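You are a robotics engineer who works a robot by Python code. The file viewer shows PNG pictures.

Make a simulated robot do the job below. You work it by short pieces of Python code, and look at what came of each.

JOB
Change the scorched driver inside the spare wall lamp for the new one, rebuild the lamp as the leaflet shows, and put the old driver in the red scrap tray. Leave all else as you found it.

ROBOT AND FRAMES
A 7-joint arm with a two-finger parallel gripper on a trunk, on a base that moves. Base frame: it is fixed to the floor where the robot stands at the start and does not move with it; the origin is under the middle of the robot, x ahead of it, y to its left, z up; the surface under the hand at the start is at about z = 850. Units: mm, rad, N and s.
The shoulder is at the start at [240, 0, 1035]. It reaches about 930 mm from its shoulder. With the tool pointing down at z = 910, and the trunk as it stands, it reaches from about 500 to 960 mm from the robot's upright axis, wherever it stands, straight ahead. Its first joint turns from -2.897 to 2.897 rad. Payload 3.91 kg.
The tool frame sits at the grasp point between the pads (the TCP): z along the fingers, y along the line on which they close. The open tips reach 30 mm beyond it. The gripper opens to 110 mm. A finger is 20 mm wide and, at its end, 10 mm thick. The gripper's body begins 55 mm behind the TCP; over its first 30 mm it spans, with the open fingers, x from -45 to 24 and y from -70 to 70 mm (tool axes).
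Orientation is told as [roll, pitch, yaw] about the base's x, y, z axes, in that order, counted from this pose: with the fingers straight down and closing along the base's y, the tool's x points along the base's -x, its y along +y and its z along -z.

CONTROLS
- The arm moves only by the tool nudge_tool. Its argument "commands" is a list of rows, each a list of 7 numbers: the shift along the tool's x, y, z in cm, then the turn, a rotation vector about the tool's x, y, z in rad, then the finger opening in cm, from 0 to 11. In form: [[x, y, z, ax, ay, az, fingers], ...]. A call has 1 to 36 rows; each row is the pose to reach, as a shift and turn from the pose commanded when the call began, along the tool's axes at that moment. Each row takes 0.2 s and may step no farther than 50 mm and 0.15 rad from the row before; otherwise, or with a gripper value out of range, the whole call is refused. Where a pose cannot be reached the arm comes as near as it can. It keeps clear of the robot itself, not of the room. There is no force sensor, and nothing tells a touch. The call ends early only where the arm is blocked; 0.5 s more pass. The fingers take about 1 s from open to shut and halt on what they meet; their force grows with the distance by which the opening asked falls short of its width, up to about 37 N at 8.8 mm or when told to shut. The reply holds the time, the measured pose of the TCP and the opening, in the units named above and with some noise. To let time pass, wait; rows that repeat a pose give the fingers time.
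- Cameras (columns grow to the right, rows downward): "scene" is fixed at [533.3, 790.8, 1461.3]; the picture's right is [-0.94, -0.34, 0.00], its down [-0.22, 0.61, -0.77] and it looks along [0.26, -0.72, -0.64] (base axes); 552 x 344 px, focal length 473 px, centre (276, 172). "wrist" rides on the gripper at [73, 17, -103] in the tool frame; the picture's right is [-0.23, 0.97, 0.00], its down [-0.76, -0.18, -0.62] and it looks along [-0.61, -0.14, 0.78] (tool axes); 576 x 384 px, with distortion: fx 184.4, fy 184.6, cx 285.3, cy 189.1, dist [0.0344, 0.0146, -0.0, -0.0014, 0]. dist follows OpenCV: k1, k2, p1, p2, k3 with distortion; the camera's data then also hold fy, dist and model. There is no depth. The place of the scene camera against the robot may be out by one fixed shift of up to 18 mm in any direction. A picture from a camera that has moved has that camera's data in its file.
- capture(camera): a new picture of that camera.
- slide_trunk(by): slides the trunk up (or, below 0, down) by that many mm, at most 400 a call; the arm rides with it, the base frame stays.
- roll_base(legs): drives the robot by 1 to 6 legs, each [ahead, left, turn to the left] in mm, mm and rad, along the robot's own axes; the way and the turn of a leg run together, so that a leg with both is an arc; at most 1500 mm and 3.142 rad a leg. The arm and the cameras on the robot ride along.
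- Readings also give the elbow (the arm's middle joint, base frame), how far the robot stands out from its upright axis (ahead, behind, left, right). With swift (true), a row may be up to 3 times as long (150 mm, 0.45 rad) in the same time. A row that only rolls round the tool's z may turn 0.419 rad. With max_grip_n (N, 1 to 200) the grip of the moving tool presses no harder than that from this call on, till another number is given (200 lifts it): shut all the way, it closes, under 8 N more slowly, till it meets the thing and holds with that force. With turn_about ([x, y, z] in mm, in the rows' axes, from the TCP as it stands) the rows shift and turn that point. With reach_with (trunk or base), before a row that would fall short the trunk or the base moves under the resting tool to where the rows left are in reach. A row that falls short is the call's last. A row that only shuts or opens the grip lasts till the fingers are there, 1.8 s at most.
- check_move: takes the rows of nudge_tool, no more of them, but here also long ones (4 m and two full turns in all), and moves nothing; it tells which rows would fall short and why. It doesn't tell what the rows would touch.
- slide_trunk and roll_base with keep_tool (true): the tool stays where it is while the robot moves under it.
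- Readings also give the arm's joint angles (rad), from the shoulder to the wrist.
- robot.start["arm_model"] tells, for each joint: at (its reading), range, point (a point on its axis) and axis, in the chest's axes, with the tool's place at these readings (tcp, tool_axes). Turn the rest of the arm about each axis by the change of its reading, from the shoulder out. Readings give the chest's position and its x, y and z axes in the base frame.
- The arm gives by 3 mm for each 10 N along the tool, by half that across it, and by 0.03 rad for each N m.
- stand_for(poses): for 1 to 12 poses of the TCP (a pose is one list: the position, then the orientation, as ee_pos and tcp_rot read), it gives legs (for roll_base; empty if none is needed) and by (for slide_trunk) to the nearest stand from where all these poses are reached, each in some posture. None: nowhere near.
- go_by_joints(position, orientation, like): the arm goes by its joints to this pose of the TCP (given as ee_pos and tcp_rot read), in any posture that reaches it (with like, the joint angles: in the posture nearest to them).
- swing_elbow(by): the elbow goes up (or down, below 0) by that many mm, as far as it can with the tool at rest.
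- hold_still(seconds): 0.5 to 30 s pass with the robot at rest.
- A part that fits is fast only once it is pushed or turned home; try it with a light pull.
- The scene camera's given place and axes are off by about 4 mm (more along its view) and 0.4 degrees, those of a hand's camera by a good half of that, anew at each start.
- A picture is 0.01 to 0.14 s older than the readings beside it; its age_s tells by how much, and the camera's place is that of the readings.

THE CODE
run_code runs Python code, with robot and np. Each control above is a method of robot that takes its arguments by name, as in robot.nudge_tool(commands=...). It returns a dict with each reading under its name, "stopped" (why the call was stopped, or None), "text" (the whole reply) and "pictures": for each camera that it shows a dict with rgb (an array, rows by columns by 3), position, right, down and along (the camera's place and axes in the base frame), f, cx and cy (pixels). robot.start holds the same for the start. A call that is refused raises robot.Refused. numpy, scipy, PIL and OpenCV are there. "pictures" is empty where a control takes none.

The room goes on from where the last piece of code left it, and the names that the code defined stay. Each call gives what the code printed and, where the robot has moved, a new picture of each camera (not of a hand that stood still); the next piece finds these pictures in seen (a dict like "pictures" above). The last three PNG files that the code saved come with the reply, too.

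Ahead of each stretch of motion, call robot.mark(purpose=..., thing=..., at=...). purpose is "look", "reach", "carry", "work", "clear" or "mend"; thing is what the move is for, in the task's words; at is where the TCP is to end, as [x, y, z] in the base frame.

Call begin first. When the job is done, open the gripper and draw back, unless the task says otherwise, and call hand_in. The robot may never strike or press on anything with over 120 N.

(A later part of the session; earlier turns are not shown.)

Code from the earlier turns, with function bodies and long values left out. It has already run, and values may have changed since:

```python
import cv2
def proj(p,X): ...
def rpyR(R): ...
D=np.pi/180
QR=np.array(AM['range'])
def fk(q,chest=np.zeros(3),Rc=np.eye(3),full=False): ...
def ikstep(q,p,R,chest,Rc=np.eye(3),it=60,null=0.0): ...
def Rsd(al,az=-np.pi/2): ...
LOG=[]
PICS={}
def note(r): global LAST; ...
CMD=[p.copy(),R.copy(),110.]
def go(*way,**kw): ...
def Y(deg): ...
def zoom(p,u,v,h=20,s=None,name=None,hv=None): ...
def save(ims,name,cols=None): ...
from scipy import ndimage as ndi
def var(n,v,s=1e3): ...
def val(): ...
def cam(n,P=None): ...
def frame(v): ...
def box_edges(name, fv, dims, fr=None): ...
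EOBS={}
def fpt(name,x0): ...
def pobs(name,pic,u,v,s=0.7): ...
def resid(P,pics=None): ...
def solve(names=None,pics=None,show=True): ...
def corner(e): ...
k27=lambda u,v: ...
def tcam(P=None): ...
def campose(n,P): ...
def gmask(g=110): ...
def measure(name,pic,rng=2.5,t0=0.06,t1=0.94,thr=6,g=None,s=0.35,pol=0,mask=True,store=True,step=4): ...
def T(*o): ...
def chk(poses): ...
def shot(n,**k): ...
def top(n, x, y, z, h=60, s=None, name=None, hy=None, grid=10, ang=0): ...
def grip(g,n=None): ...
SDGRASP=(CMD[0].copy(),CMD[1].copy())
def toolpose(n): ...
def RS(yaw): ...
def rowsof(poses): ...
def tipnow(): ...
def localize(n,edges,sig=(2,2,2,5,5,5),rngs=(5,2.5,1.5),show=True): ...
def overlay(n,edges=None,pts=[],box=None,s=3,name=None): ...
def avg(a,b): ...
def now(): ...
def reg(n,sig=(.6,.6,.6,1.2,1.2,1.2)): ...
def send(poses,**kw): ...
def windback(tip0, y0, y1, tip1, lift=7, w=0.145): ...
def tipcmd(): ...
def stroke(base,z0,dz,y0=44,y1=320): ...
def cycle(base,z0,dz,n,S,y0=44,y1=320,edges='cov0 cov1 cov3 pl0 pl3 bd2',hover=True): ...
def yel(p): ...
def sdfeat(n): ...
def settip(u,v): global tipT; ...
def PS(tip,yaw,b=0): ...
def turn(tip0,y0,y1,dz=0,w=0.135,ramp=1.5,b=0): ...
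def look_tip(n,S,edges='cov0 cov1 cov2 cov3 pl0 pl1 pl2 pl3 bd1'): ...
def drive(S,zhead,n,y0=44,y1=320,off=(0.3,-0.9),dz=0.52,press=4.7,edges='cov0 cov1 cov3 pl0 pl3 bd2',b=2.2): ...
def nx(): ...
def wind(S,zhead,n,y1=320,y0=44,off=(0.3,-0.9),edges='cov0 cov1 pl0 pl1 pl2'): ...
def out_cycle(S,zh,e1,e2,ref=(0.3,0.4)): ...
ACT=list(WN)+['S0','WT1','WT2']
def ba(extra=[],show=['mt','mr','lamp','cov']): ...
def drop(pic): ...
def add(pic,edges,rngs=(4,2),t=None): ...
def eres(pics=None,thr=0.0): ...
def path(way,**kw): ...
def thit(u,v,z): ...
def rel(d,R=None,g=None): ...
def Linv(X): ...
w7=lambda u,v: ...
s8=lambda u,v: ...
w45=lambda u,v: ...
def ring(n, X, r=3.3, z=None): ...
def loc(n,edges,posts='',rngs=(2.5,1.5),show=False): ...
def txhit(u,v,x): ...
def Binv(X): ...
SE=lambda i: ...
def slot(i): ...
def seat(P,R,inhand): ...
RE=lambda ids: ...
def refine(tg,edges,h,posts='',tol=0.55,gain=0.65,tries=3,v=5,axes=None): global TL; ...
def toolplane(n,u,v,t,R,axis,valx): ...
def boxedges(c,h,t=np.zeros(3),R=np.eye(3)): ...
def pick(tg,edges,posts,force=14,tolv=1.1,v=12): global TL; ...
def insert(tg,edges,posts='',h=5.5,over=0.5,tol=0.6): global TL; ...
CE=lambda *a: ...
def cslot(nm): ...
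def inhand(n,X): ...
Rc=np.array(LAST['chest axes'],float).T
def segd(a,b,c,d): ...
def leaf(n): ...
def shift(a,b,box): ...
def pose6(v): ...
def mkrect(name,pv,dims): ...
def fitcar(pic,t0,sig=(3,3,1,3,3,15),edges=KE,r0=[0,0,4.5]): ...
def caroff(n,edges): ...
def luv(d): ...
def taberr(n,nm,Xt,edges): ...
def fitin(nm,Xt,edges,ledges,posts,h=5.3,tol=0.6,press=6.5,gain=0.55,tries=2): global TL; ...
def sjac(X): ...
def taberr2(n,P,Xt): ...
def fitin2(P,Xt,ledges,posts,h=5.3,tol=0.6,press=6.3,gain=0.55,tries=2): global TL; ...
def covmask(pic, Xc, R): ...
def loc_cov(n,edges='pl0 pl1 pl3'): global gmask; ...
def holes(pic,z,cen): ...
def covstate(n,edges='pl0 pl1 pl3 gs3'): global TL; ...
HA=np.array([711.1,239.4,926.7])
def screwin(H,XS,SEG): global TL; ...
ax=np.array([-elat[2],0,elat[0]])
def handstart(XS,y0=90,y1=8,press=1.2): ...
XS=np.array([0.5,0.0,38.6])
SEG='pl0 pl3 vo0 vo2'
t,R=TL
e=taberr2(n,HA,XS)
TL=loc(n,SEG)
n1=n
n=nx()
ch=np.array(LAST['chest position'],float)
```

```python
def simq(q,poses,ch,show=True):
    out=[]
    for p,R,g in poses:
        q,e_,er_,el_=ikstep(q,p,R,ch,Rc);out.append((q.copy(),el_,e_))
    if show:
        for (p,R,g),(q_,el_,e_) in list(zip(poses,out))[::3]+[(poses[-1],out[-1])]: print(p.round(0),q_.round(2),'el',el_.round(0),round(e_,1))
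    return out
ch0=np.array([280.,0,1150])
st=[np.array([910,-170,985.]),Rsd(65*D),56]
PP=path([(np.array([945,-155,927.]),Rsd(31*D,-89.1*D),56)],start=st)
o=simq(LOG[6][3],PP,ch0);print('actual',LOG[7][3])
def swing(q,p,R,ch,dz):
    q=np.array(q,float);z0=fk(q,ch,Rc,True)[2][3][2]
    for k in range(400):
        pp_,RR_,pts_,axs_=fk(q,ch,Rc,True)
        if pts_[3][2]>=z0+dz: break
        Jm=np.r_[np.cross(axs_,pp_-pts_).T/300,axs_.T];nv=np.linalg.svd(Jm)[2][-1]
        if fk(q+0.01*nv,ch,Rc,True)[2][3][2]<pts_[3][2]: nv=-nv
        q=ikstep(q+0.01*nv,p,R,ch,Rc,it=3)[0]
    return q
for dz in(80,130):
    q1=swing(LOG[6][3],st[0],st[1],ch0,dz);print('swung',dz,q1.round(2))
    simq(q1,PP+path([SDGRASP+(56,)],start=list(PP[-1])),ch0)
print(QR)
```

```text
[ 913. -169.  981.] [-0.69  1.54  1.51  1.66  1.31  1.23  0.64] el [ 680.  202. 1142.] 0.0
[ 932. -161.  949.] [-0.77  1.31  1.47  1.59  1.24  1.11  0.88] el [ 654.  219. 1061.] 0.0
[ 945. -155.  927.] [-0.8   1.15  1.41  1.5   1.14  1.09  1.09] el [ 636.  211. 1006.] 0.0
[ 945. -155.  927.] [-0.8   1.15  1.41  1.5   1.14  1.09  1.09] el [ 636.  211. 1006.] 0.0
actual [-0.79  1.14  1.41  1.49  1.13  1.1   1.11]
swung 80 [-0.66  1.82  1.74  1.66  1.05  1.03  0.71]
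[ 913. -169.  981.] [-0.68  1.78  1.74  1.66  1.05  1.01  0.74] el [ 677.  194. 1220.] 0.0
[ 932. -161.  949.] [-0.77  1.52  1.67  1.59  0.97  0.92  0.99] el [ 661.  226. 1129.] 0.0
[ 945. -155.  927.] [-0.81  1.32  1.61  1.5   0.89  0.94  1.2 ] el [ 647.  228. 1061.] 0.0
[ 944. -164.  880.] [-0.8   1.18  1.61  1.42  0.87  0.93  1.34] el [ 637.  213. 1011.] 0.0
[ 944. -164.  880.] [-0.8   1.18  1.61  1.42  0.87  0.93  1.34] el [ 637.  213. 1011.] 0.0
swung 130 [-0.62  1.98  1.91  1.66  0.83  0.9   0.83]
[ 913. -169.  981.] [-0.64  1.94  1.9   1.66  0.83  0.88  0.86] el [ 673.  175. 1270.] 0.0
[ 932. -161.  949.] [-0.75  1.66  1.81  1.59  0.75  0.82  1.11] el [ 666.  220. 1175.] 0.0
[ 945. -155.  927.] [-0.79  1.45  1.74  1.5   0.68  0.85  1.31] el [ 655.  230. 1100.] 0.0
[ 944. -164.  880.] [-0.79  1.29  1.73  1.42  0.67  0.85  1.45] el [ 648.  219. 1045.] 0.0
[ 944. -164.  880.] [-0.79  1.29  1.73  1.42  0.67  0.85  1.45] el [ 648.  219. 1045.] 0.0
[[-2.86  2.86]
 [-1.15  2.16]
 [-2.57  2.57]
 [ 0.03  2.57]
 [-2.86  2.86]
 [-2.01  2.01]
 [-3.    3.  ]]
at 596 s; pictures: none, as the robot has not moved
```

```python
for a in ['S3','S4','S5']:
    try: print(a,shift(a,'S204',(240,48,282,92)))
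    except Exception as e_: print(e_)
robot.mark(purpose='reach',thing='screwdriver',at=SDGRASP[0].tolist())
go(rel([5,-10,12]),(np.array([820,10,1015.]),Y(50),40),(np.array([910,-170,985.]),Rsd(65*D),56),blend=[8,100],max_grip_n=200)
el0=LAST['elbow'];r=robot.swing_elbow(by=float(1278-el0[2]));note(r);print(r['elbow'],r['chest position'])
ch=np.array(LAST['chest position'],float)
PRE=(np.array([944.6,-155,928.]),Rsd(31*D,-89.1*D),56)
o=simq(LAST['joint angles'],path([PRE,SDGRASP+(56,)],blend=0),ch)
```

```text
OpenCV(4.12.0) /io/opencv/modules/video/src/ecc.cpp:589: error: (-7:Iterations do not converge) The algorithm stopped before its convergence. The correlation is going to be minimized. Images may be uncorrelated or non-overlapped in function 'findTransformECC'

OpenCV(4.12.0) /io/opencv/modules/video/src/ecc.cpp:589: error: (-7:Iterations do not converge) The algorithm stopped before its convergence. The correlation is going to be minimized. Images may be uncorrelated or non-overlapped in function 'findTransformECC'

S5 (array([-0.58, -0.77]), 0.919)
t 599.3 ee [909.7, -168.8, 986.2] rot [0.002, 0.438, 1.575] grip 56.0 q [-0.679, 1.609, 1.522, 1.662, 1.278, 1.253, 0.618] stopped None
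 tcp [ 910.26 -168.99  986.27] err [0.26 1.01 1.27] rot err mrad [-3.02  2.05  3.74] elbow [682.2, 198.0, 1155.8]
t 600.5 ee [909.6, -169.1, 986.6] rot [0.002, 0.438, 1.574] grip 56.0 q [-0.63, 1.99, 1.887, 1.665, 0.82, 0.92, 0.831] stopped None
[666.8, 170.1, 1273.2] [280.2, -0.6, 1137.5]
[ 913. -169.  980.] [-0.65  1.95  1.88  1.66  0.82  0.9   0.86] el [ 670.  176. 1262.] 0.0
[ 933. -160.  947.] [-0.76  1.66  1.79  1.59  0.74  0.83  1.12] el [ 664.  223. 1161.] 0.0
[ 944. -162.  889.] [-0.79  1.34  1.73  1.46  0.67  0.85  1.4 ] el [ 650.  224. 1049.] 0.0
[ 944. -164.  880.] [-0.79  1.31  1.72  1.44  0.67  0.85  1.43] el [ 648.  221. 1039.] 0.0
at 601 s; pictures: scene, wrist
```

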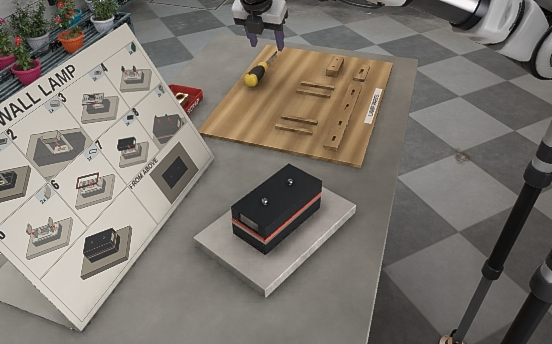

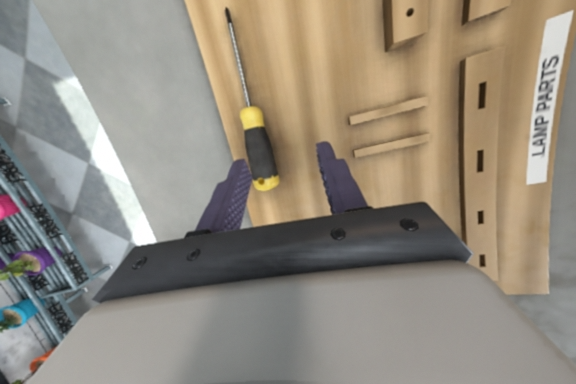

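```python
n=nx();shot(n)
for p in range(4,13):
    if 'W%d'%p in PICS: print(p,toolpose('W%d'%p)[0].round(1),rpyR(toolpose('W%d'%p)[1]).round(2),PICS['W%d'%p].get('g'))
ref=[p for p in range(4,13) if 'W%d'%p in PICS and abs(toolpose('W%d'%p)[0][0]-910)<5][0]
save([top('W%d'%ref,946,-245,872,h=35,hy=125,s=6),top('W'+n,946,-245,872,h=35,hy=125,s=6),top('W177',946,-245,872,h=35,hy=125,s=6)],'a.png',1)
save([top('W%d'%ref,946,-340,862,h=15,hy=20,s=14),top('W'+n,946,-340,862,h=15,hy=20,s=14),top('W204',946,-340,862,h=15,hy=20,s=14)],'b.png',3)
```

```text
4 [777.4 230.7 939. ] [ 0. -0.  0.] 0
5 [ 909.7 -169.7  986.5] [-0.    0.44  1.57] 69.4
6 [ 945.5 -153.8  927.2] [-0.    1.03  1.57] 60.5
7 [ 944.  -162.5  880.7] [-0.    1.14  1.58] 56.2
8 [ 943.9 -162.6  881.3] [-0.    1.14  1.58] 32.9
9 [ 698.4  238.  1130.5] [-0.01 -0.4   0.  ] 32.9
10 [ 702.7  240.7 1118.4] [-0.01 -0.4   0.  ] 32.9
11 [ 699.5  239.8 1117.1] [-0.  -0.4  0. ] 32.9
12 [ 711.6  228.4 1115.4] [-0.   -0.4   1.57] 32.9
at 601 s; pictures: a.png, b.png
```

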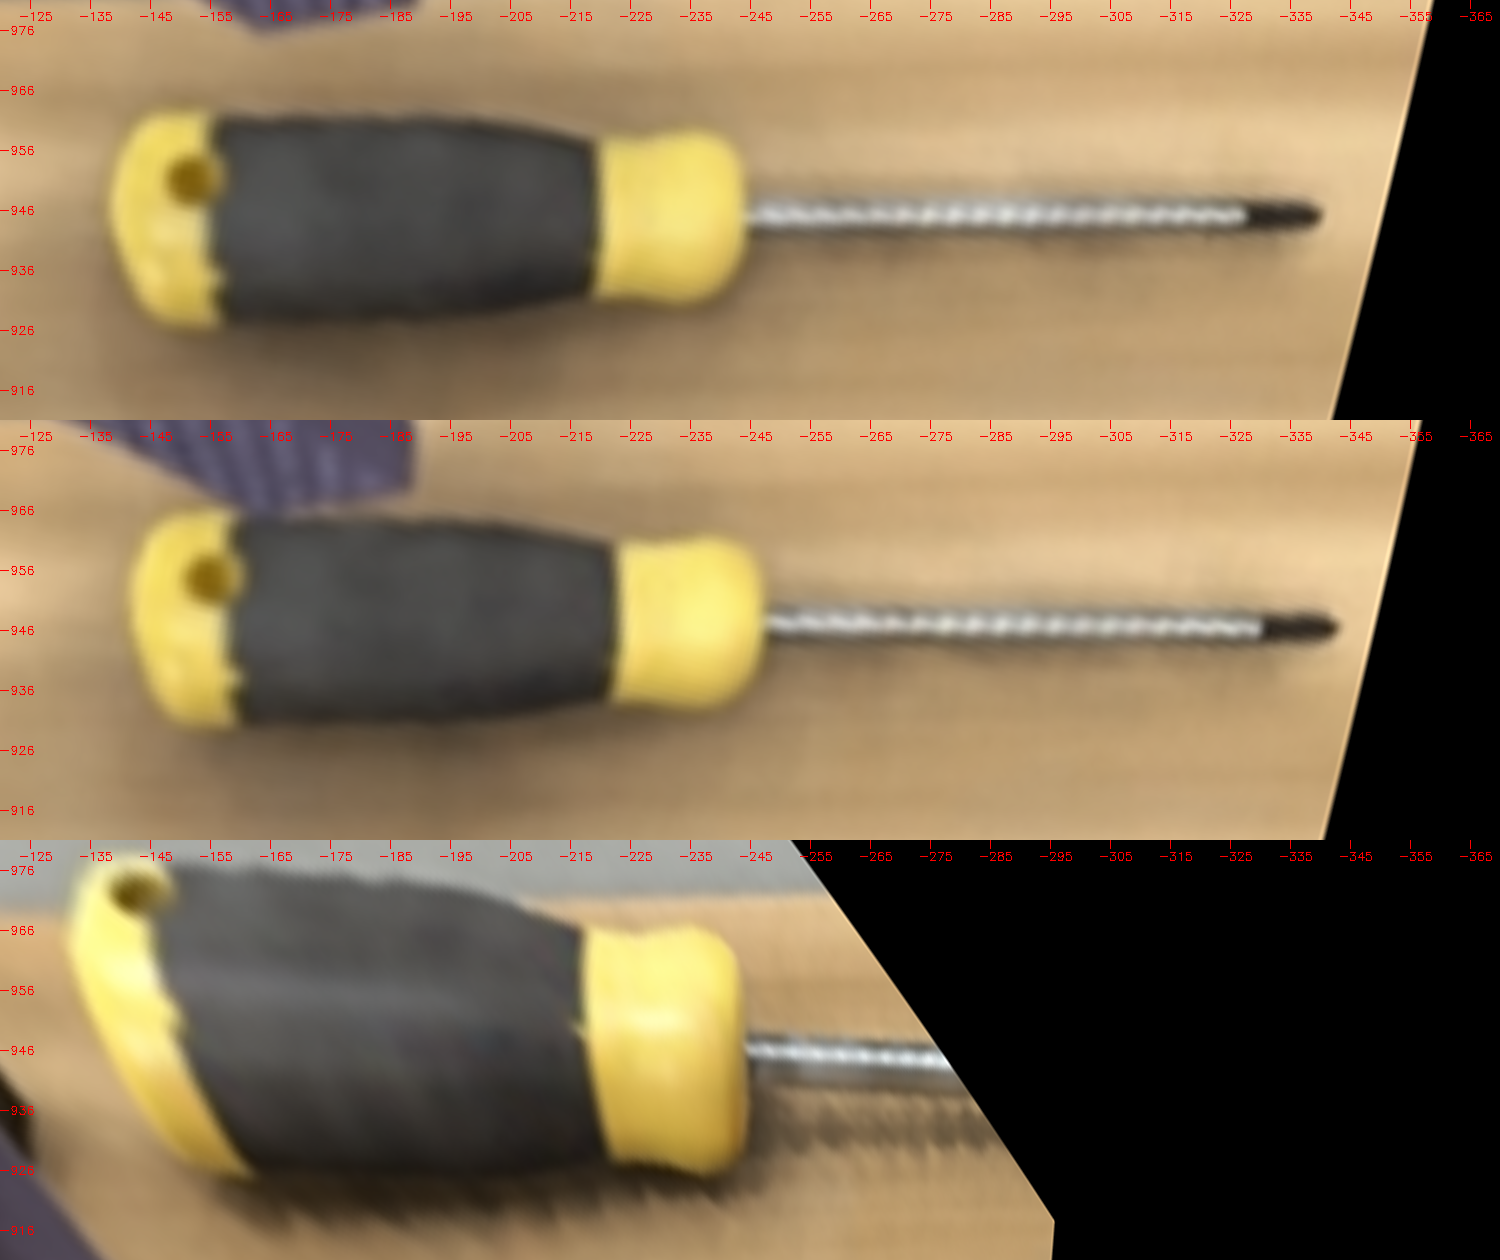

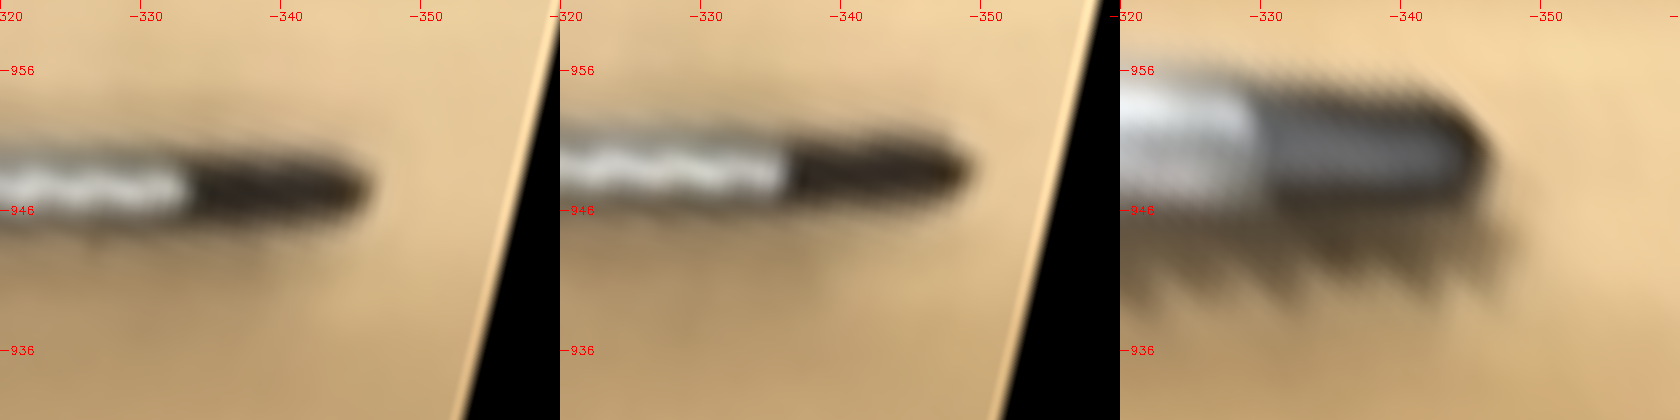

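```python
loc(n,'bd0 bd1 bd2');print('W5' in ACT)
if 'W5' not in ACT: loc('5','bd0 bd1 bd2')
def ycent(pic,x,y,z,h=22,hy=18):
    im=top(pic,x,y,z,h=h,hy=hy,s=6,grid=1000).astype(float);a=((im[...,0]+im[...,1])/2-im[...,2])/(im.max(2)+25);g=im[...,1]/(im[...,0]+1)
    m=(a>0.42)&(g>0.82);lab,k=ndi.label(m);l=np.argmax(np.bincount(lab.ravel())[1:])+1;m=ndi.binary_fill_holes(lab==l);yy,xx=np.nonzero(m)
    return np.array([x+h-(yy.mean()+.5)/6,y+hy-(xx.mean()+.5)/6]),m.sum()/36
for p in ['W5','W'+n]: print(p,ycent(p,946,-233,872),ycent(p,946,-150,874))
save([top('W5',946,-245,872,h=25,hy=125,s=6),top('W'+n,946,-245,872,h=25,hy=125,s=6)],'a.png',1)
```

```text
loc 210 [ 909.66 -169.07  985.94] lamp [-341.11 -331.13  985.94] rpy [ 0.12 25.09 90.14] d [-0.39  0.16 -0.12] rms 0.11
True
W5 (array([ 944.05, -232.35]), np.float64(362.05555555555554)) (array([ 944.84, -148.35]), np.float64(302.5))
W210 (array([ 945.33, -235.48]), np.float64(341.02777777777777)) (array([ 947.19, -151.09]), np.float64(337.5))
at 601 s; pictures: a.png
```

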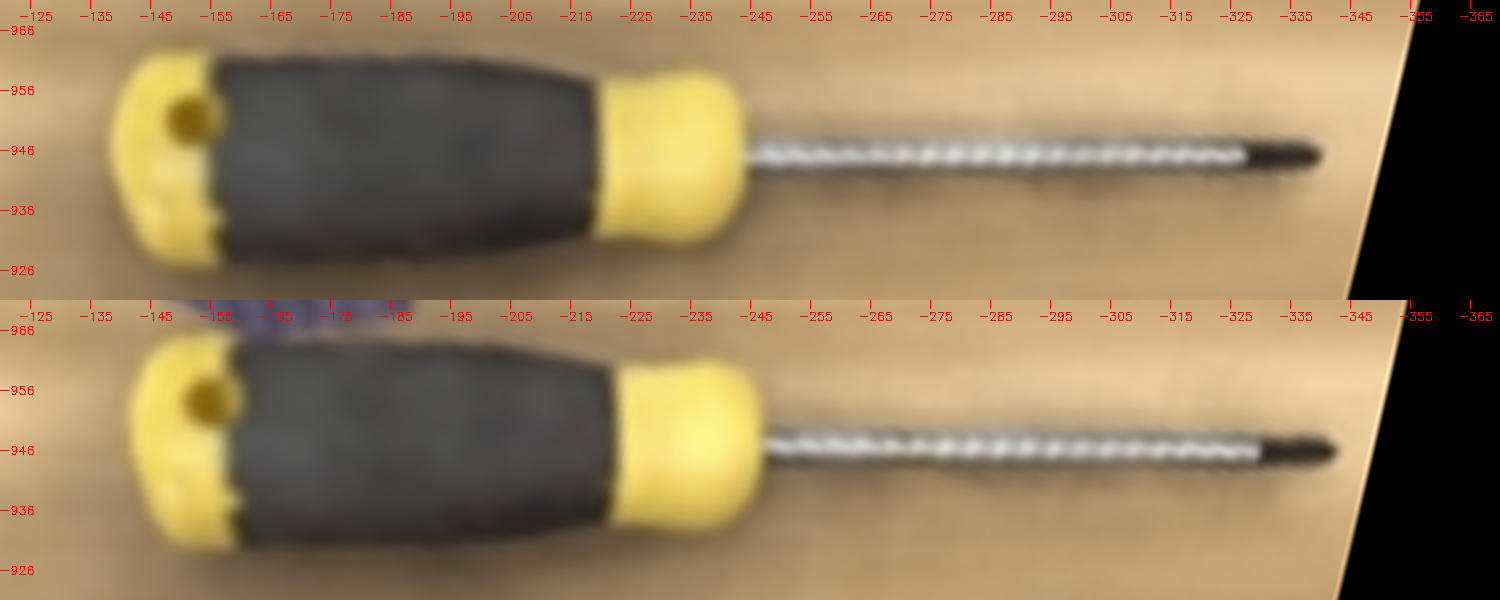

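```python
AZ=-89.58*D
SDG2=(np.array([946.4,-166.5,879.5]),Rsd(25*D,AZ))
robot.mark(purpose='reach',thing='screwdriver',at=SDG2[0].tolist())
go((np.array([946.6,-158,928.]),Rsd(31*D,AZ),56),(SDG2[0]+[0,1,10],Rsd(25.5*D,AZ),56),SDG2+(56,),blend=[12,3],v=32)
n=nx();shot(n);n0=n
save([overlay('W'+n,None,s=3,box=(180,10,380,240)),overlay('W7',None,s=3,box=(180,10,380,240))],'a.png')
```

```text
t 602.5 ee [946.7, -164.9, 880.5] rot [0.0, 1.138, 1.578] grip 56.0 q [-0.784, 1.271, 1.677, 1.424, 0.726, 0.89, 1.4] stopped None
 tcp [ 947.07 -164.67  880.11] err [0.67 1.83 0.61] rot err mrad [-4.01  0.22  0.19] elbow [650.1, 216.5, 1026.7]
at 603 s; pictures: scene, wrist, a.png
```

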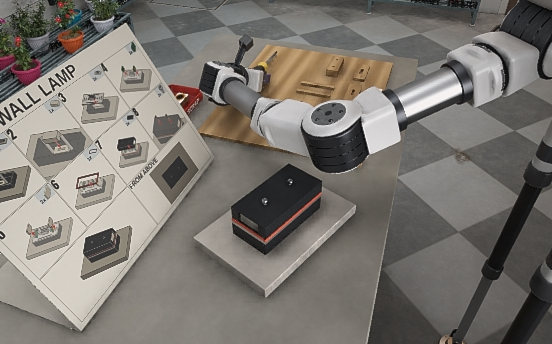

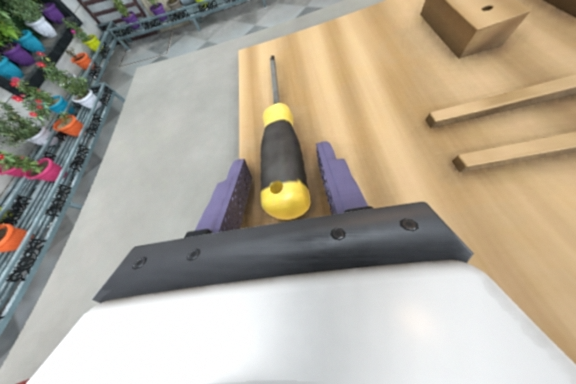

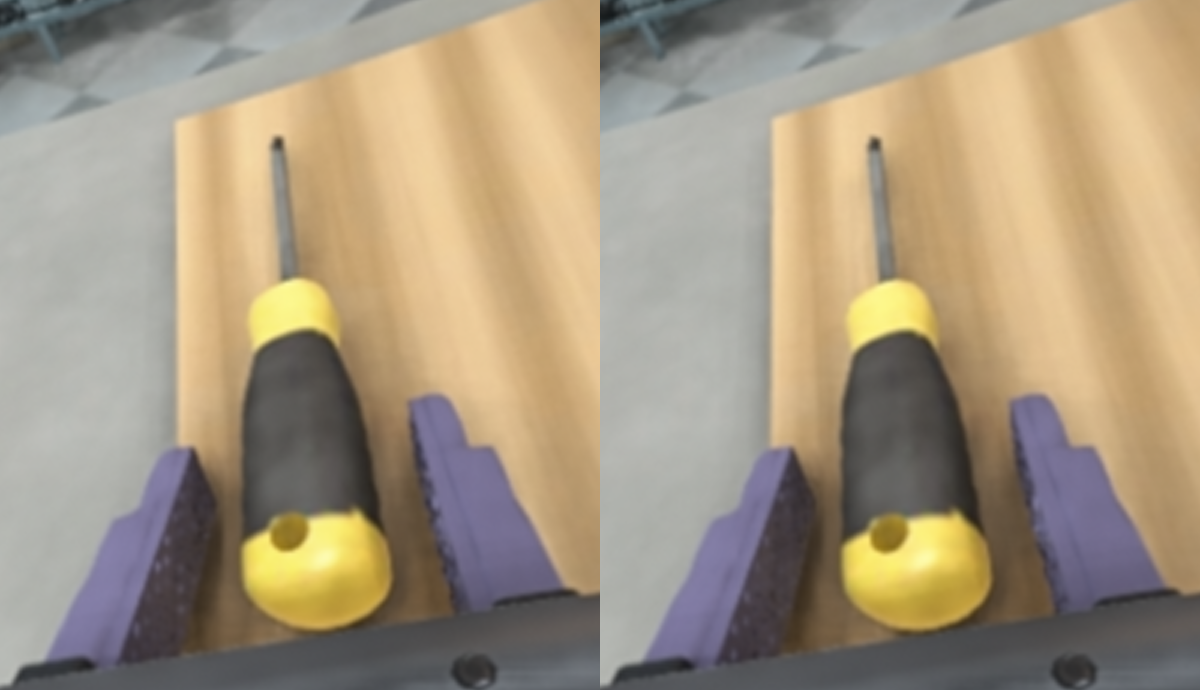

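```python
grip(0,200)
n=nx();shot(n)
print(sdfeat('W'+n),sdfeat('W8'),sdfeat('W9'),shift('W8','W'+n,(264,48,284,80)))
tipT=np.array([60.6,0.9,174.2])
SA=np.array([711.15,239.35,935.0]);SB=np.array([733.5,297.5,934.7])
def lerpPS(a,b,k):
    (t0,y0),(t1,y1)=a,b
    return [PS(np.array(t0)+(np.array(t1)-t0)*x,y0+(y1-y0)*x) for x in np.linspace(0,1,k+1)[1:]]
mid=np.array([800,20,975.])
way=[rel([0,0,70]),(np.array([880,-90,1075.]),Rsd(55*D,-88*D),0),PS(mid,110),PS([760,130,968],170),PS([728,205,964],230),PS(SA+[0,0,24],280),PS(SA+[0.3,-1.0,8.5],320)]
PP=path(way,blend=[30,60,40,40,30,12],w=0.145)
print(len(PP));o=simq(LAST['joint angles'],PP,np.array(LAST['chest position']))
for p,R,g in PP[::3]: print((p+R@tipT).round(0))
print(chk(PP[:36]))
```

```text
t 603.5 ee [946.6, -164.8, 880.4] rot [0.001, 1.14, 1.578] grip 32.7 q [-0.784, 1.269, 1.676, 1.422, 0.724, 0.894, 1.403] stopped None
 tcp [ 947.31 -164.59  880.24] err [0.91 1.91 0.74] rot err mrad [-6.05 -0.18 -0.69] elbow [649.2, 216.5, 1025.3]
[ 276.86  113.45  498.56  283.46  199.88 1670.  ] [ 277.28  114.06  503.62  283.66  200.71 1615.12] [ 276.61  114.37  428.69  284.23  198.18 1316.44] (array([0.02, 0.64]), 0.998)
40
[ 946. -166.  896.] [-0.79  1.3   1.67  1.45  0.72  0.89  1.37] el [ 649.  220. 1038.] 0.0
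[ 919. -135. 1002.] [-0.88  1.63  1.65  1.66  0.73  0.9   1.09] el [ 636.  255. 1157.] 0.0
[ 874.  -81. 1079.] [-0.97  2.03  1.62  1.79  0.75  1.08  0.84] el [ 592.  247. 1295.] 0.0
[ 841.  -39. 1118.] [-0.96  2.16  1.54  1.81  0.9   1.41  0.56] el [ 578.  225. 1340.] 0.0
[ 811.    5. 1150.] [-0.92  2.16  1.47  1.8   1.04  1.81  0.32] el [ 588.  215. 1342.] 0.0
[ 791.   57. 1156.] [-1.01  2.16  1.49  1.77  0.99  1.92  0.03] el [ 568.  232. 1342.] 0.0
[ 778.  105. 1154.] [-1.14  2.16  1.52  1.74  0.89  1.91 -0.23] el [ 537.  255. 1341.] 0.0
[ 763.  146. 1151.] [-1.27  2.16  1.54  1.71  0.79  1.87 -0.5 ] el [ 503.  274. 1340.] 0.0
[ 749.  181. 1150.] [-1.4   2.16  1.56  1.7   0.71  1.8  -0.77] el [ 465.  288. 1340.] 0.0
[ 734.  211. 1148.] [-1.54  2.16  1.55  1.71  0.64  1.71 -1.05] el [ 423.  297. 1340.] 0.0
[ 721.  232. 1146.] [-1.69  2.16  1.53  1.76  0.59  1.58 -1.36] el [ 380.  300. 1340.] 0.0
[ 710.  247. 1142.] [-1.83  2.16  1.49  1.84  0.58  1.43 -1.69] el [ 336.  296. 1342.] 0.0
[ 705.  247. 1134.] [-1.96  2.16  1.44  1.96  0.63  1.25 -2.1 ] el [ 300.  288. 1343.] 0.0
[ 702.  245. 1128.] [-2.02  2.16  1.4   2.05  0.7   1.13 -2.41] el [ 281.  281. 1344.] 0.0
[ 702.  245. 1128.] [-2.02  2.16  1.4   2.05  0.7   1.13 -2.41] el [ 281.  281. 1344.] 0.0
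[ 947. -350.  877.]
[ 921. -310.  944.]
[ 880. -218.  956.]
[ 849. -116.  951.]
[810.  -4. 966.]
[783.  65. 972.]
[767. 108. 969.]
[752. 144. 967.]
[739. 175. 966.]
[728. 202. 964.]
[719. 221. 961.]
[713. 236. 958.]
[712. 238. 950.]
[711. 238. 943.]
every row is in reach
at 604 s; pictures: scene, wrist
```

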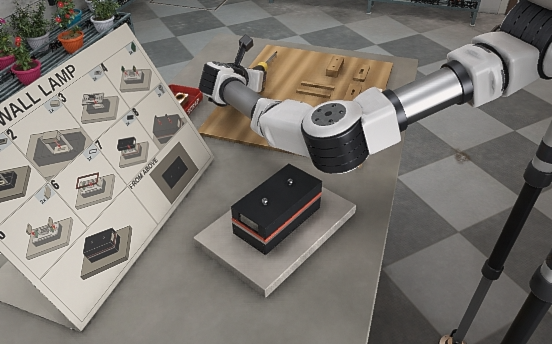

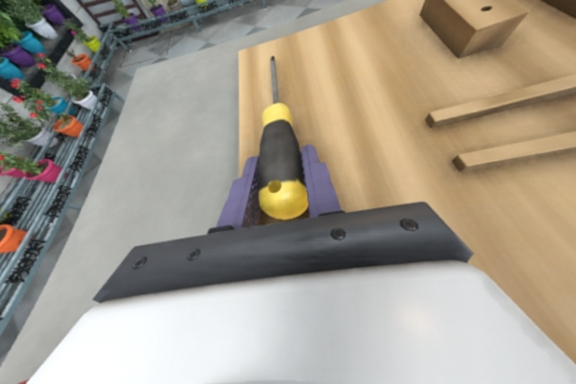

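```python
robot.mark(purpose='carry',thing='screwdriver to the near screw',at=PP[-1][0].tolist())
send(PP[:20]);send(PP[20:]) if False else None
print(LAST['chest position'])
n=nx();shot(n)
save([zoom(PICS['W'+n],272,56,15,20),zoom(PICS['W9'],272,56,15,20)],'a.png')
```

```text
t 608.0 ee [773.9, 120.0, 1151.8] rot [-0.001, -0.395, 2.899] grip 32.7 q [-1.176, 2.11, 1.484, 1.726, 0.894, 1.937, -0.353] stopped None
 tcp [ 774.82  120.47 1151.48] err [ 1.75  1.11 -1.25] rot err mrad [-0.32 -1.06 -3.48] elbow [531.0, 268.6, 1325.2]
[280.0, 0.8, 1137.5]
at 608 s; pictures: scene, wrist, a.png
```

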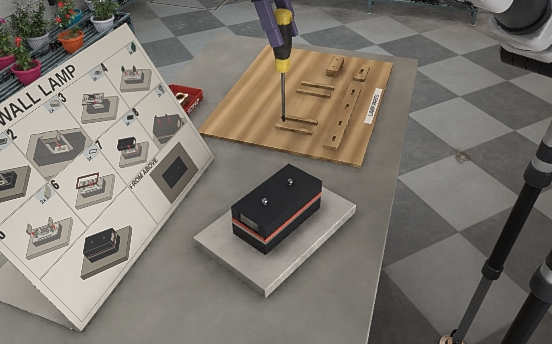

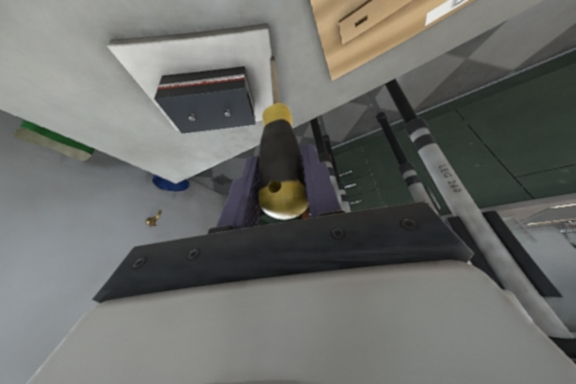

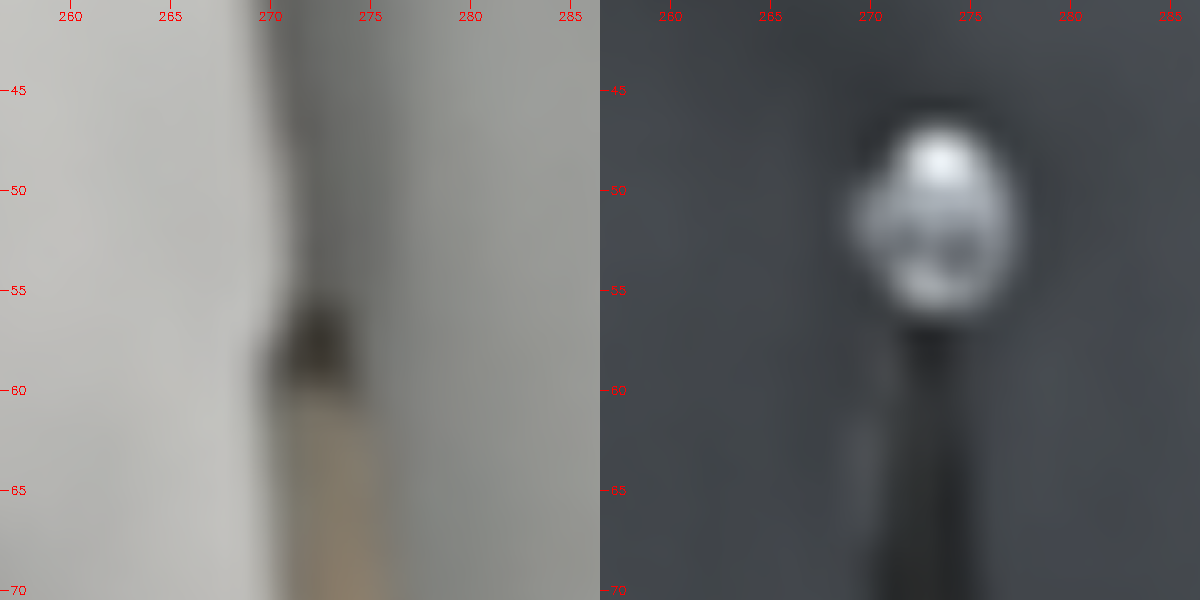

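```python
settip(272.4,55.8)
t,R=now();uv=proj(cam('S'+n),np.array([t+R@tipT]))[0];print(uv,t+R@tipT)
im1=zoom(PICS['S'+n],uv[0],uv[1]-3,12,28);x0=int(round(uv[0]))-12;y0=int(round(uv[1]-3))-12;cv2.circle(im1,(int((uv[0]-x0+.5)*28),int((uv[1]-y0+.5)*28)),3,(255,0,0),-1)
way=[PS([745,165,967],200),PS([728,205,964],235),PS(SA+[0,0,24],280),PS(SA+[0.3,-1.0,8.5],320)]
go(*way,blend=[30,30,12],w=0.145)
n=nx();b=look_tip(n,SA,'cov0 cov1 cov3 pl0 pl3 bd2')
t,R=toolpose('W'+n);uv=proj(cam('S'+n),np.array([t+R@tipT]))[0]
im2=zoom(PICS['S'+n],uv[0],uv[1]-3,12,28);x0=int(round(uv[0]))-12;y0=int(round(uv[1]-3))-12;cv2.circle(im2,(int((uv[0]-x0+.5)*28),int((uv[1]-y0+.5)*28)),3,(255,0,0),-1)
save([im1,im2],'b.png')
save([overlay('W'+n,'cov0 cov1 cov3 pl0 pl3 bd2'.split(),[SA+[0,0,3.4]],s=2.5,box=(100,0,500,200))],'c.png')
```

```text
tipT [ 60.6   0.9 174.2] -> [ 60.78   1.16 174.23]
[283.21 121.98] [764.05 121.94 967.27]
t 612.6 ee [702.1, 245.9, 1128.0] rot [0.001, -0.396, -0.698] grip 32.5 q [-1.963, 1.929, 1.276, 2.051, 0.913, 1.311, -2.585] stopped None
 tcp [ 702.28  246.13 1127.71] err [0.01 1.59 0.01] rot err mrad [ 1.31 -1.43  1.49] elbow [283.4, 320.1, 1272.7]
214 tip readings [0.58 0.84 8.52] picture [1.69 0.92 9.16] cmd [ 0.3 -1.   8.5]
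at 613 s; pictures: scene, wrist, a.png, b.png, c.png
```

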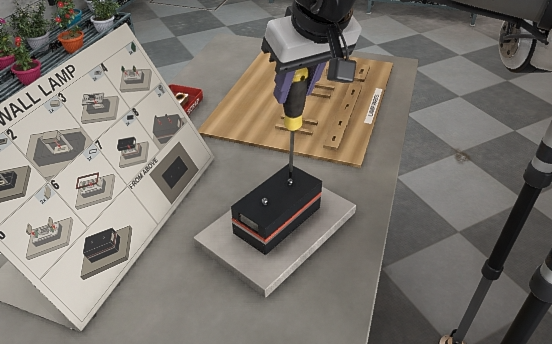

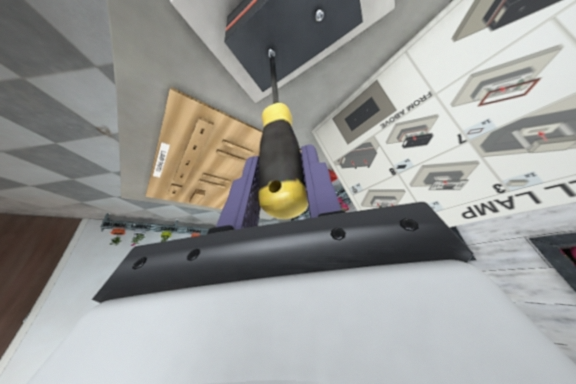

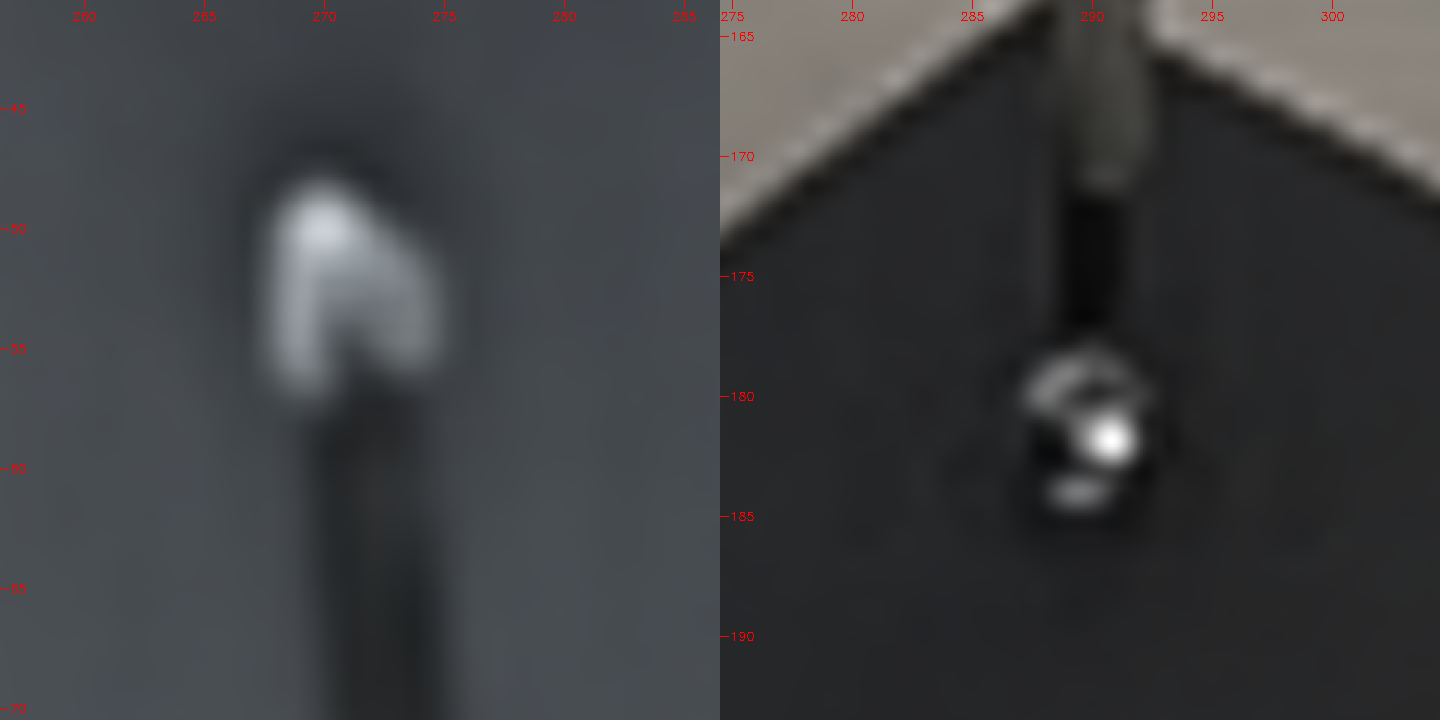

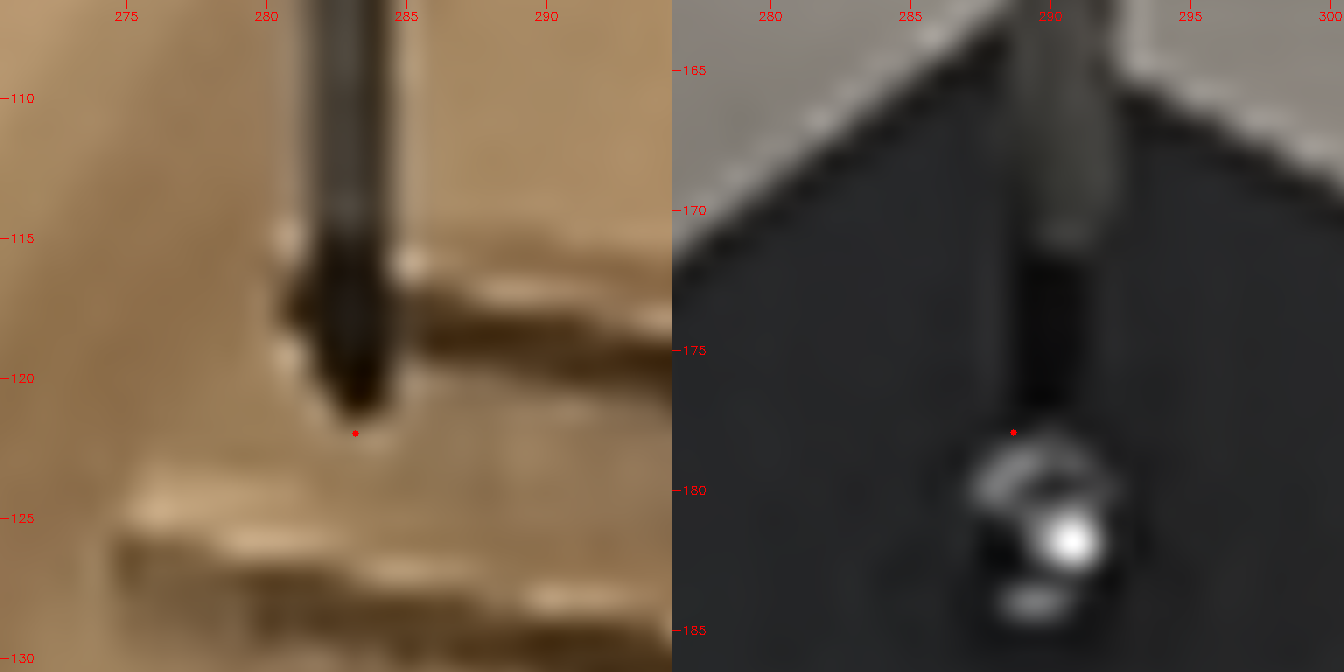

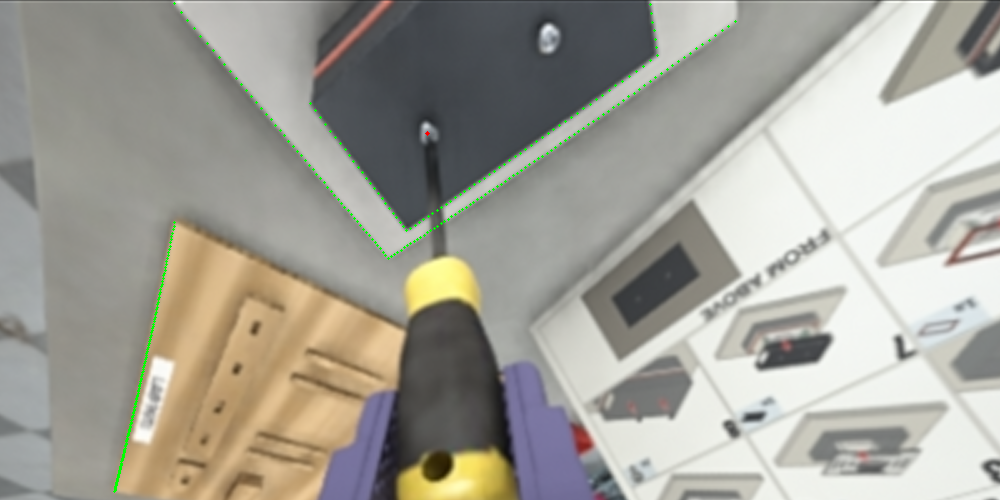

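```python
print(sdfeat('W213'),sdfeat('W214'),sdfeat('W212'))
print(shift('W213','W214',(266,101,292,126)),shift('W213','W214',(262,178,305,210)))
save([zoom(PICS[p],274,78,14,14,hv=32) for p in['W212','W213','W214','W9']],'a.png')
def shaftx(pic,rows,u0,u1):
    g=np.asarray(PICS[pic]['rgb']).astype(float).mean(2);out=[]
    for v in rows:
        pr=g[v,u0:u1];bg=np.linspace(pr[:2].mean(),pr[-2:].mean(),len(pr));w=np.abs(pr-bg);w=np.clip(w-0.25*w.max(),0,None);out.append((w*np.arange(u0,u1)).sum()/w.sum())
    return np.array(out).round(2)
print(shaftx('S214',range(135,163,3),285,298));print(shaftx('S214',range(172,177),286,295))
t,R=toolpose('W214');print(proj(cam('S214'),np.array([t+R@(tipT-ax*s) for s in(0,5,30,50,70,90)])))
print(shaftx('S213',range(75,112,5),277,290))
t,R=toolpose('W213');print(proj(cam('S213'),np.array([t+R@(tipT-ax*s) for s in(0,5,30,50,70,90)])))
print(proj(cam('S214'),np.array([SA+[0,0,3.4]])),proj(cam('W214'),np.array([SA+[0,0,3.4]])))
```

```text
[ 276.71  113.55  399.69  283.32  196.3  1204.38] [ 276.06  113.8   406.38  282.97  197.96 1463.31] [ 276.86  113.45  498.56  283.46  199.88 1670.  ]
(array([0.73, 1.45]), 0.776) (array([ 0.6 , -0.16]), 0.906)
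[291.86 291.73 291.63 291.71 291.49 291.29 290.14 290.59 290.62 290.53]
[289.76 289.93 289.93 289.94 289.81]
[[288.7  177.93]
 [288.76 175.6 ]
 [289.05 163.67]
 [289.29 153.76]
 [289.54 143.49]
 [289.79 132.86]]
[281.87 282.44 282.66 282.71 283.03 283.07 283.12 283.14]
[[283.21 121.98]
 [283.23 119.67]
 [283.37 107.88]
 [283.49  98.11]
 [283.61  88.03]
 [283.73  77.63]]
[[289.8  180.47]] [[270.54  52.93]]
at 613 s; pictures: a.png
```

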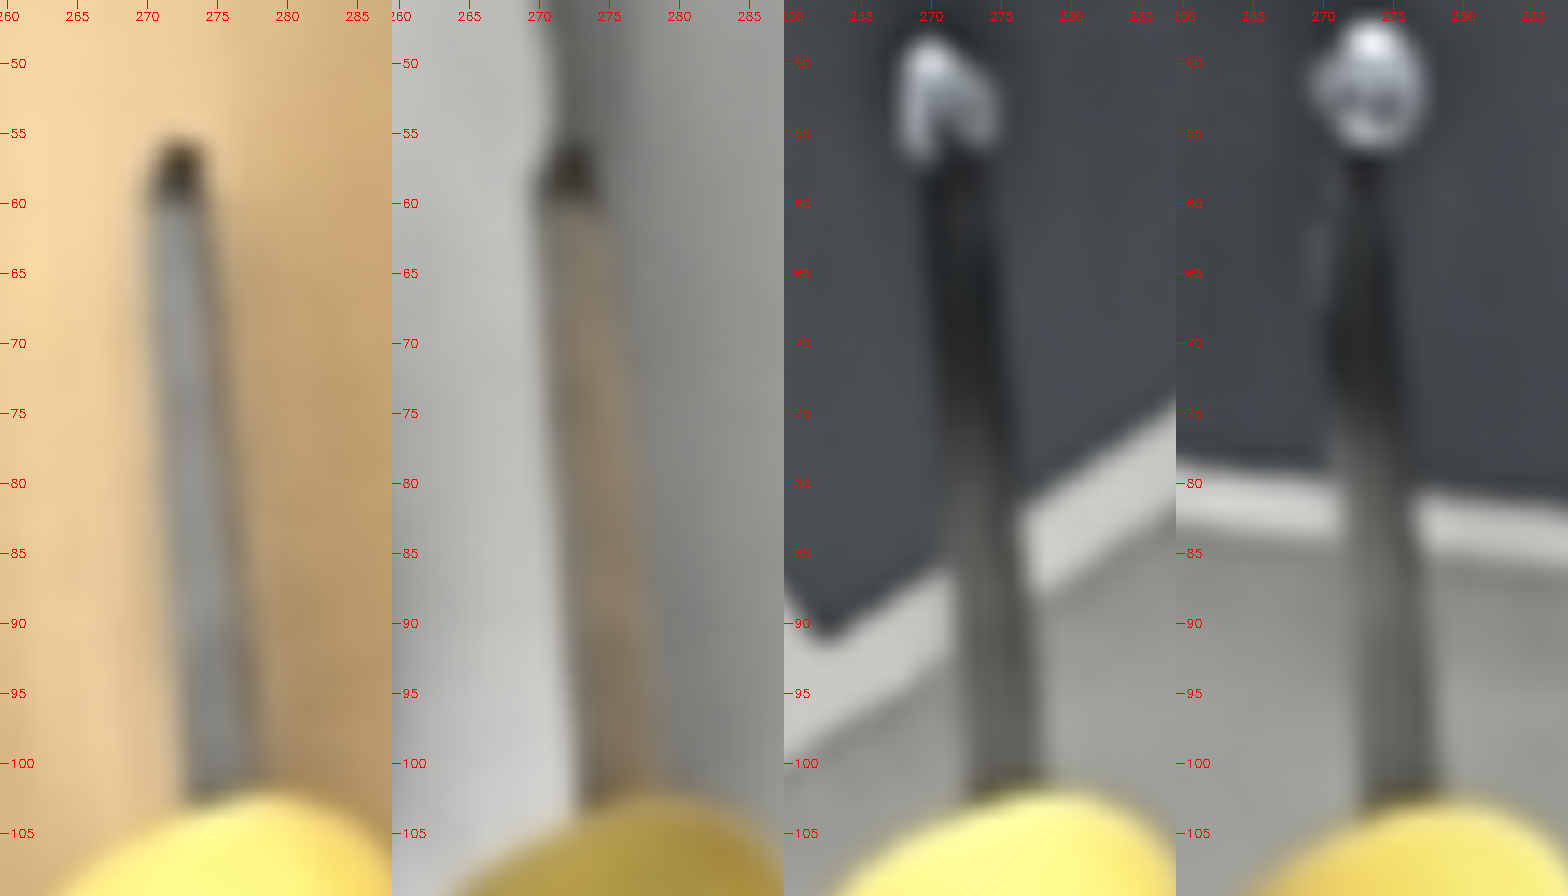

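```python
tipT=np.array([60.78,1.16,174.0]);settip(271.45,55.2)
t,R=toolpose('W214');print('tip-S',t+R@tipT-SA,proj(cam('S214'),np.array([t+R@tipT])),'cmd',tipcmd()-SA)
# where seated tips sat in earlier strokes, for reference
for p in ['W14','W16','W18','W20','W22','W24','W26']:
    t,R=toolpose(p);print(p,rpyR(R).round(2),t.round(1))
save([zoom(PICS[p],272,56,10,16) for p in['W214','W14','W16','W20','W24','W26']],'a.png',3)
```

```text
tipT [ 60.78   1.16 174.  ] -> [ 61.58   0.23 173.97]
tip-S [0.45 0.74 9.08] [[289.46 178.06]] cmd [-0.94 -1.18  8.43]
W14 [-0.   -0.4   0.77] [ 703.6  231.8 1120.2]
W16 [ 0.   -0.41 -0.7 ] [ 703.   246.8 1118.3]
W18 [-0.   -0.39  0.77] [ 704.3  234.  1122.8]
W20 [ 0.   -0.41 -0.7 ] [ 704.2  247.  1119.6]
W22 [ 0.   -0.41 -0.7 ] [ 703.6  246.6 1120.5]
W24 [ 0.  -0.4 -0.7] [ 704.   246.7 1121.1]
W26 [ 0.   -0.41 -0.7 ] [ 704.4  247.  1121.2]
at 613 s; pictures: a.png
```

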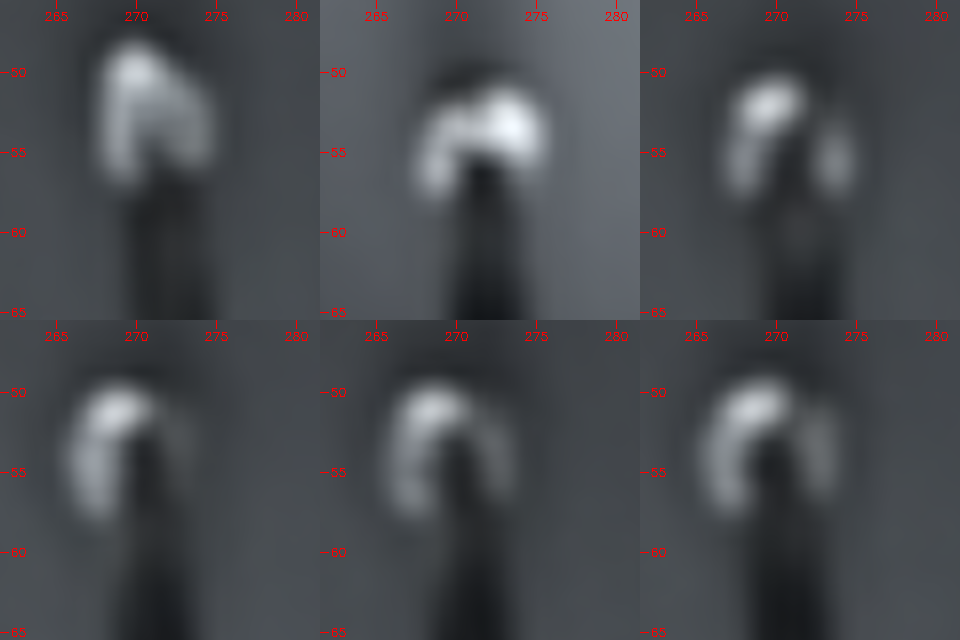

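```python
EA44='cov0 cov1 pl0 pl1 pl2';EA320='cov0 cov1 cov3 pl0 pl3 bd2'
def turn2(t0,t1,y0,y1,b,w=0.149,ramp=1.0):
    T_=abs(y1-y0)*D/w;n_=1
    while True:
        k=np.arange(n_)+0.5;sp=np.minimum(1,np.minimum(k+0.3,n_-k+0.2)/ramp)
        if sp.sum()>=T_: break
        n_+=1
    s=np.cumsum(sp)/sp.sum()
    return [PS(np.array(t0)+(np.array(t1)-t0)*x,y0+(y1-y0)*x,b) for x in s]
def drive_in(S,zh,off,edges,press=4.2,b=1.8,y0=320,y1=44,off1=(0.3,-0.8),dz=-0.54):
    b0=S+[off[0],off[1],zh];b1=S+[off1[0],off1[1],zh+dz]
    pp=[PS(b0+[0,0,-1.0],y0),PS(b0+[0,0,-press],y0,b*0.7)]+turn2(b0+[0,0,-press],b1+[0,0,-press],y0,y1,b)
    send(pp);n=nx();r=look_tip(n,S,edges);print(sdfeat('W'+n));return r
robot.mark(purpose='work',thing='drive the near screw in',at=PS(SA+[0,0,-1],44)[0].tolist())
send([PS(SA+[-1.0,-1.5,5.5],320)])
r=drive_in(SA,3.4,(-0.9,-1.5),EA44,press=3.8,b=1.6)
```

```text
t 613.1 ee [701.3, 245.8, 1125.1] rot [0.004, -0.394, -0.699] grip 32.5 q [-1.965, 1.927, 1.281, 2.058, 0.918, 1.306, -2.583] stopped None
 tcp [ 700.95  245.85 1125.11] err [-1.26  1.64  0.35] rot err mrad [ 2.89 -0.78  0.68] elbow [285.0, 322.3, 1272.0]
t 620.7 ee [703.2, 231.2, 1119.5] rot [0.004, -0.404, 0.766] grip 32.5 q [-1.775, 1.768, 1.119, 2.293, 1.515, 1.676, 1.826] stopped None
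 tcp [ 703.84  231.15 1119.43] err [0.37 1.29 1.11] rot err mrad [ 7.97 -3.73 -0.48] elbow [338.0, 350.3, 1226.2]
215 tip readings [0.54 0.5  0.26] picture [ 1.03  1.05 -0.85] cmd [-0.52 -2.26 -0.94]
[ 276.65  113.35  413.31  283.03  197.78 1322.5 ]
at 621 s; pictures: scene, wrist, a.png
```

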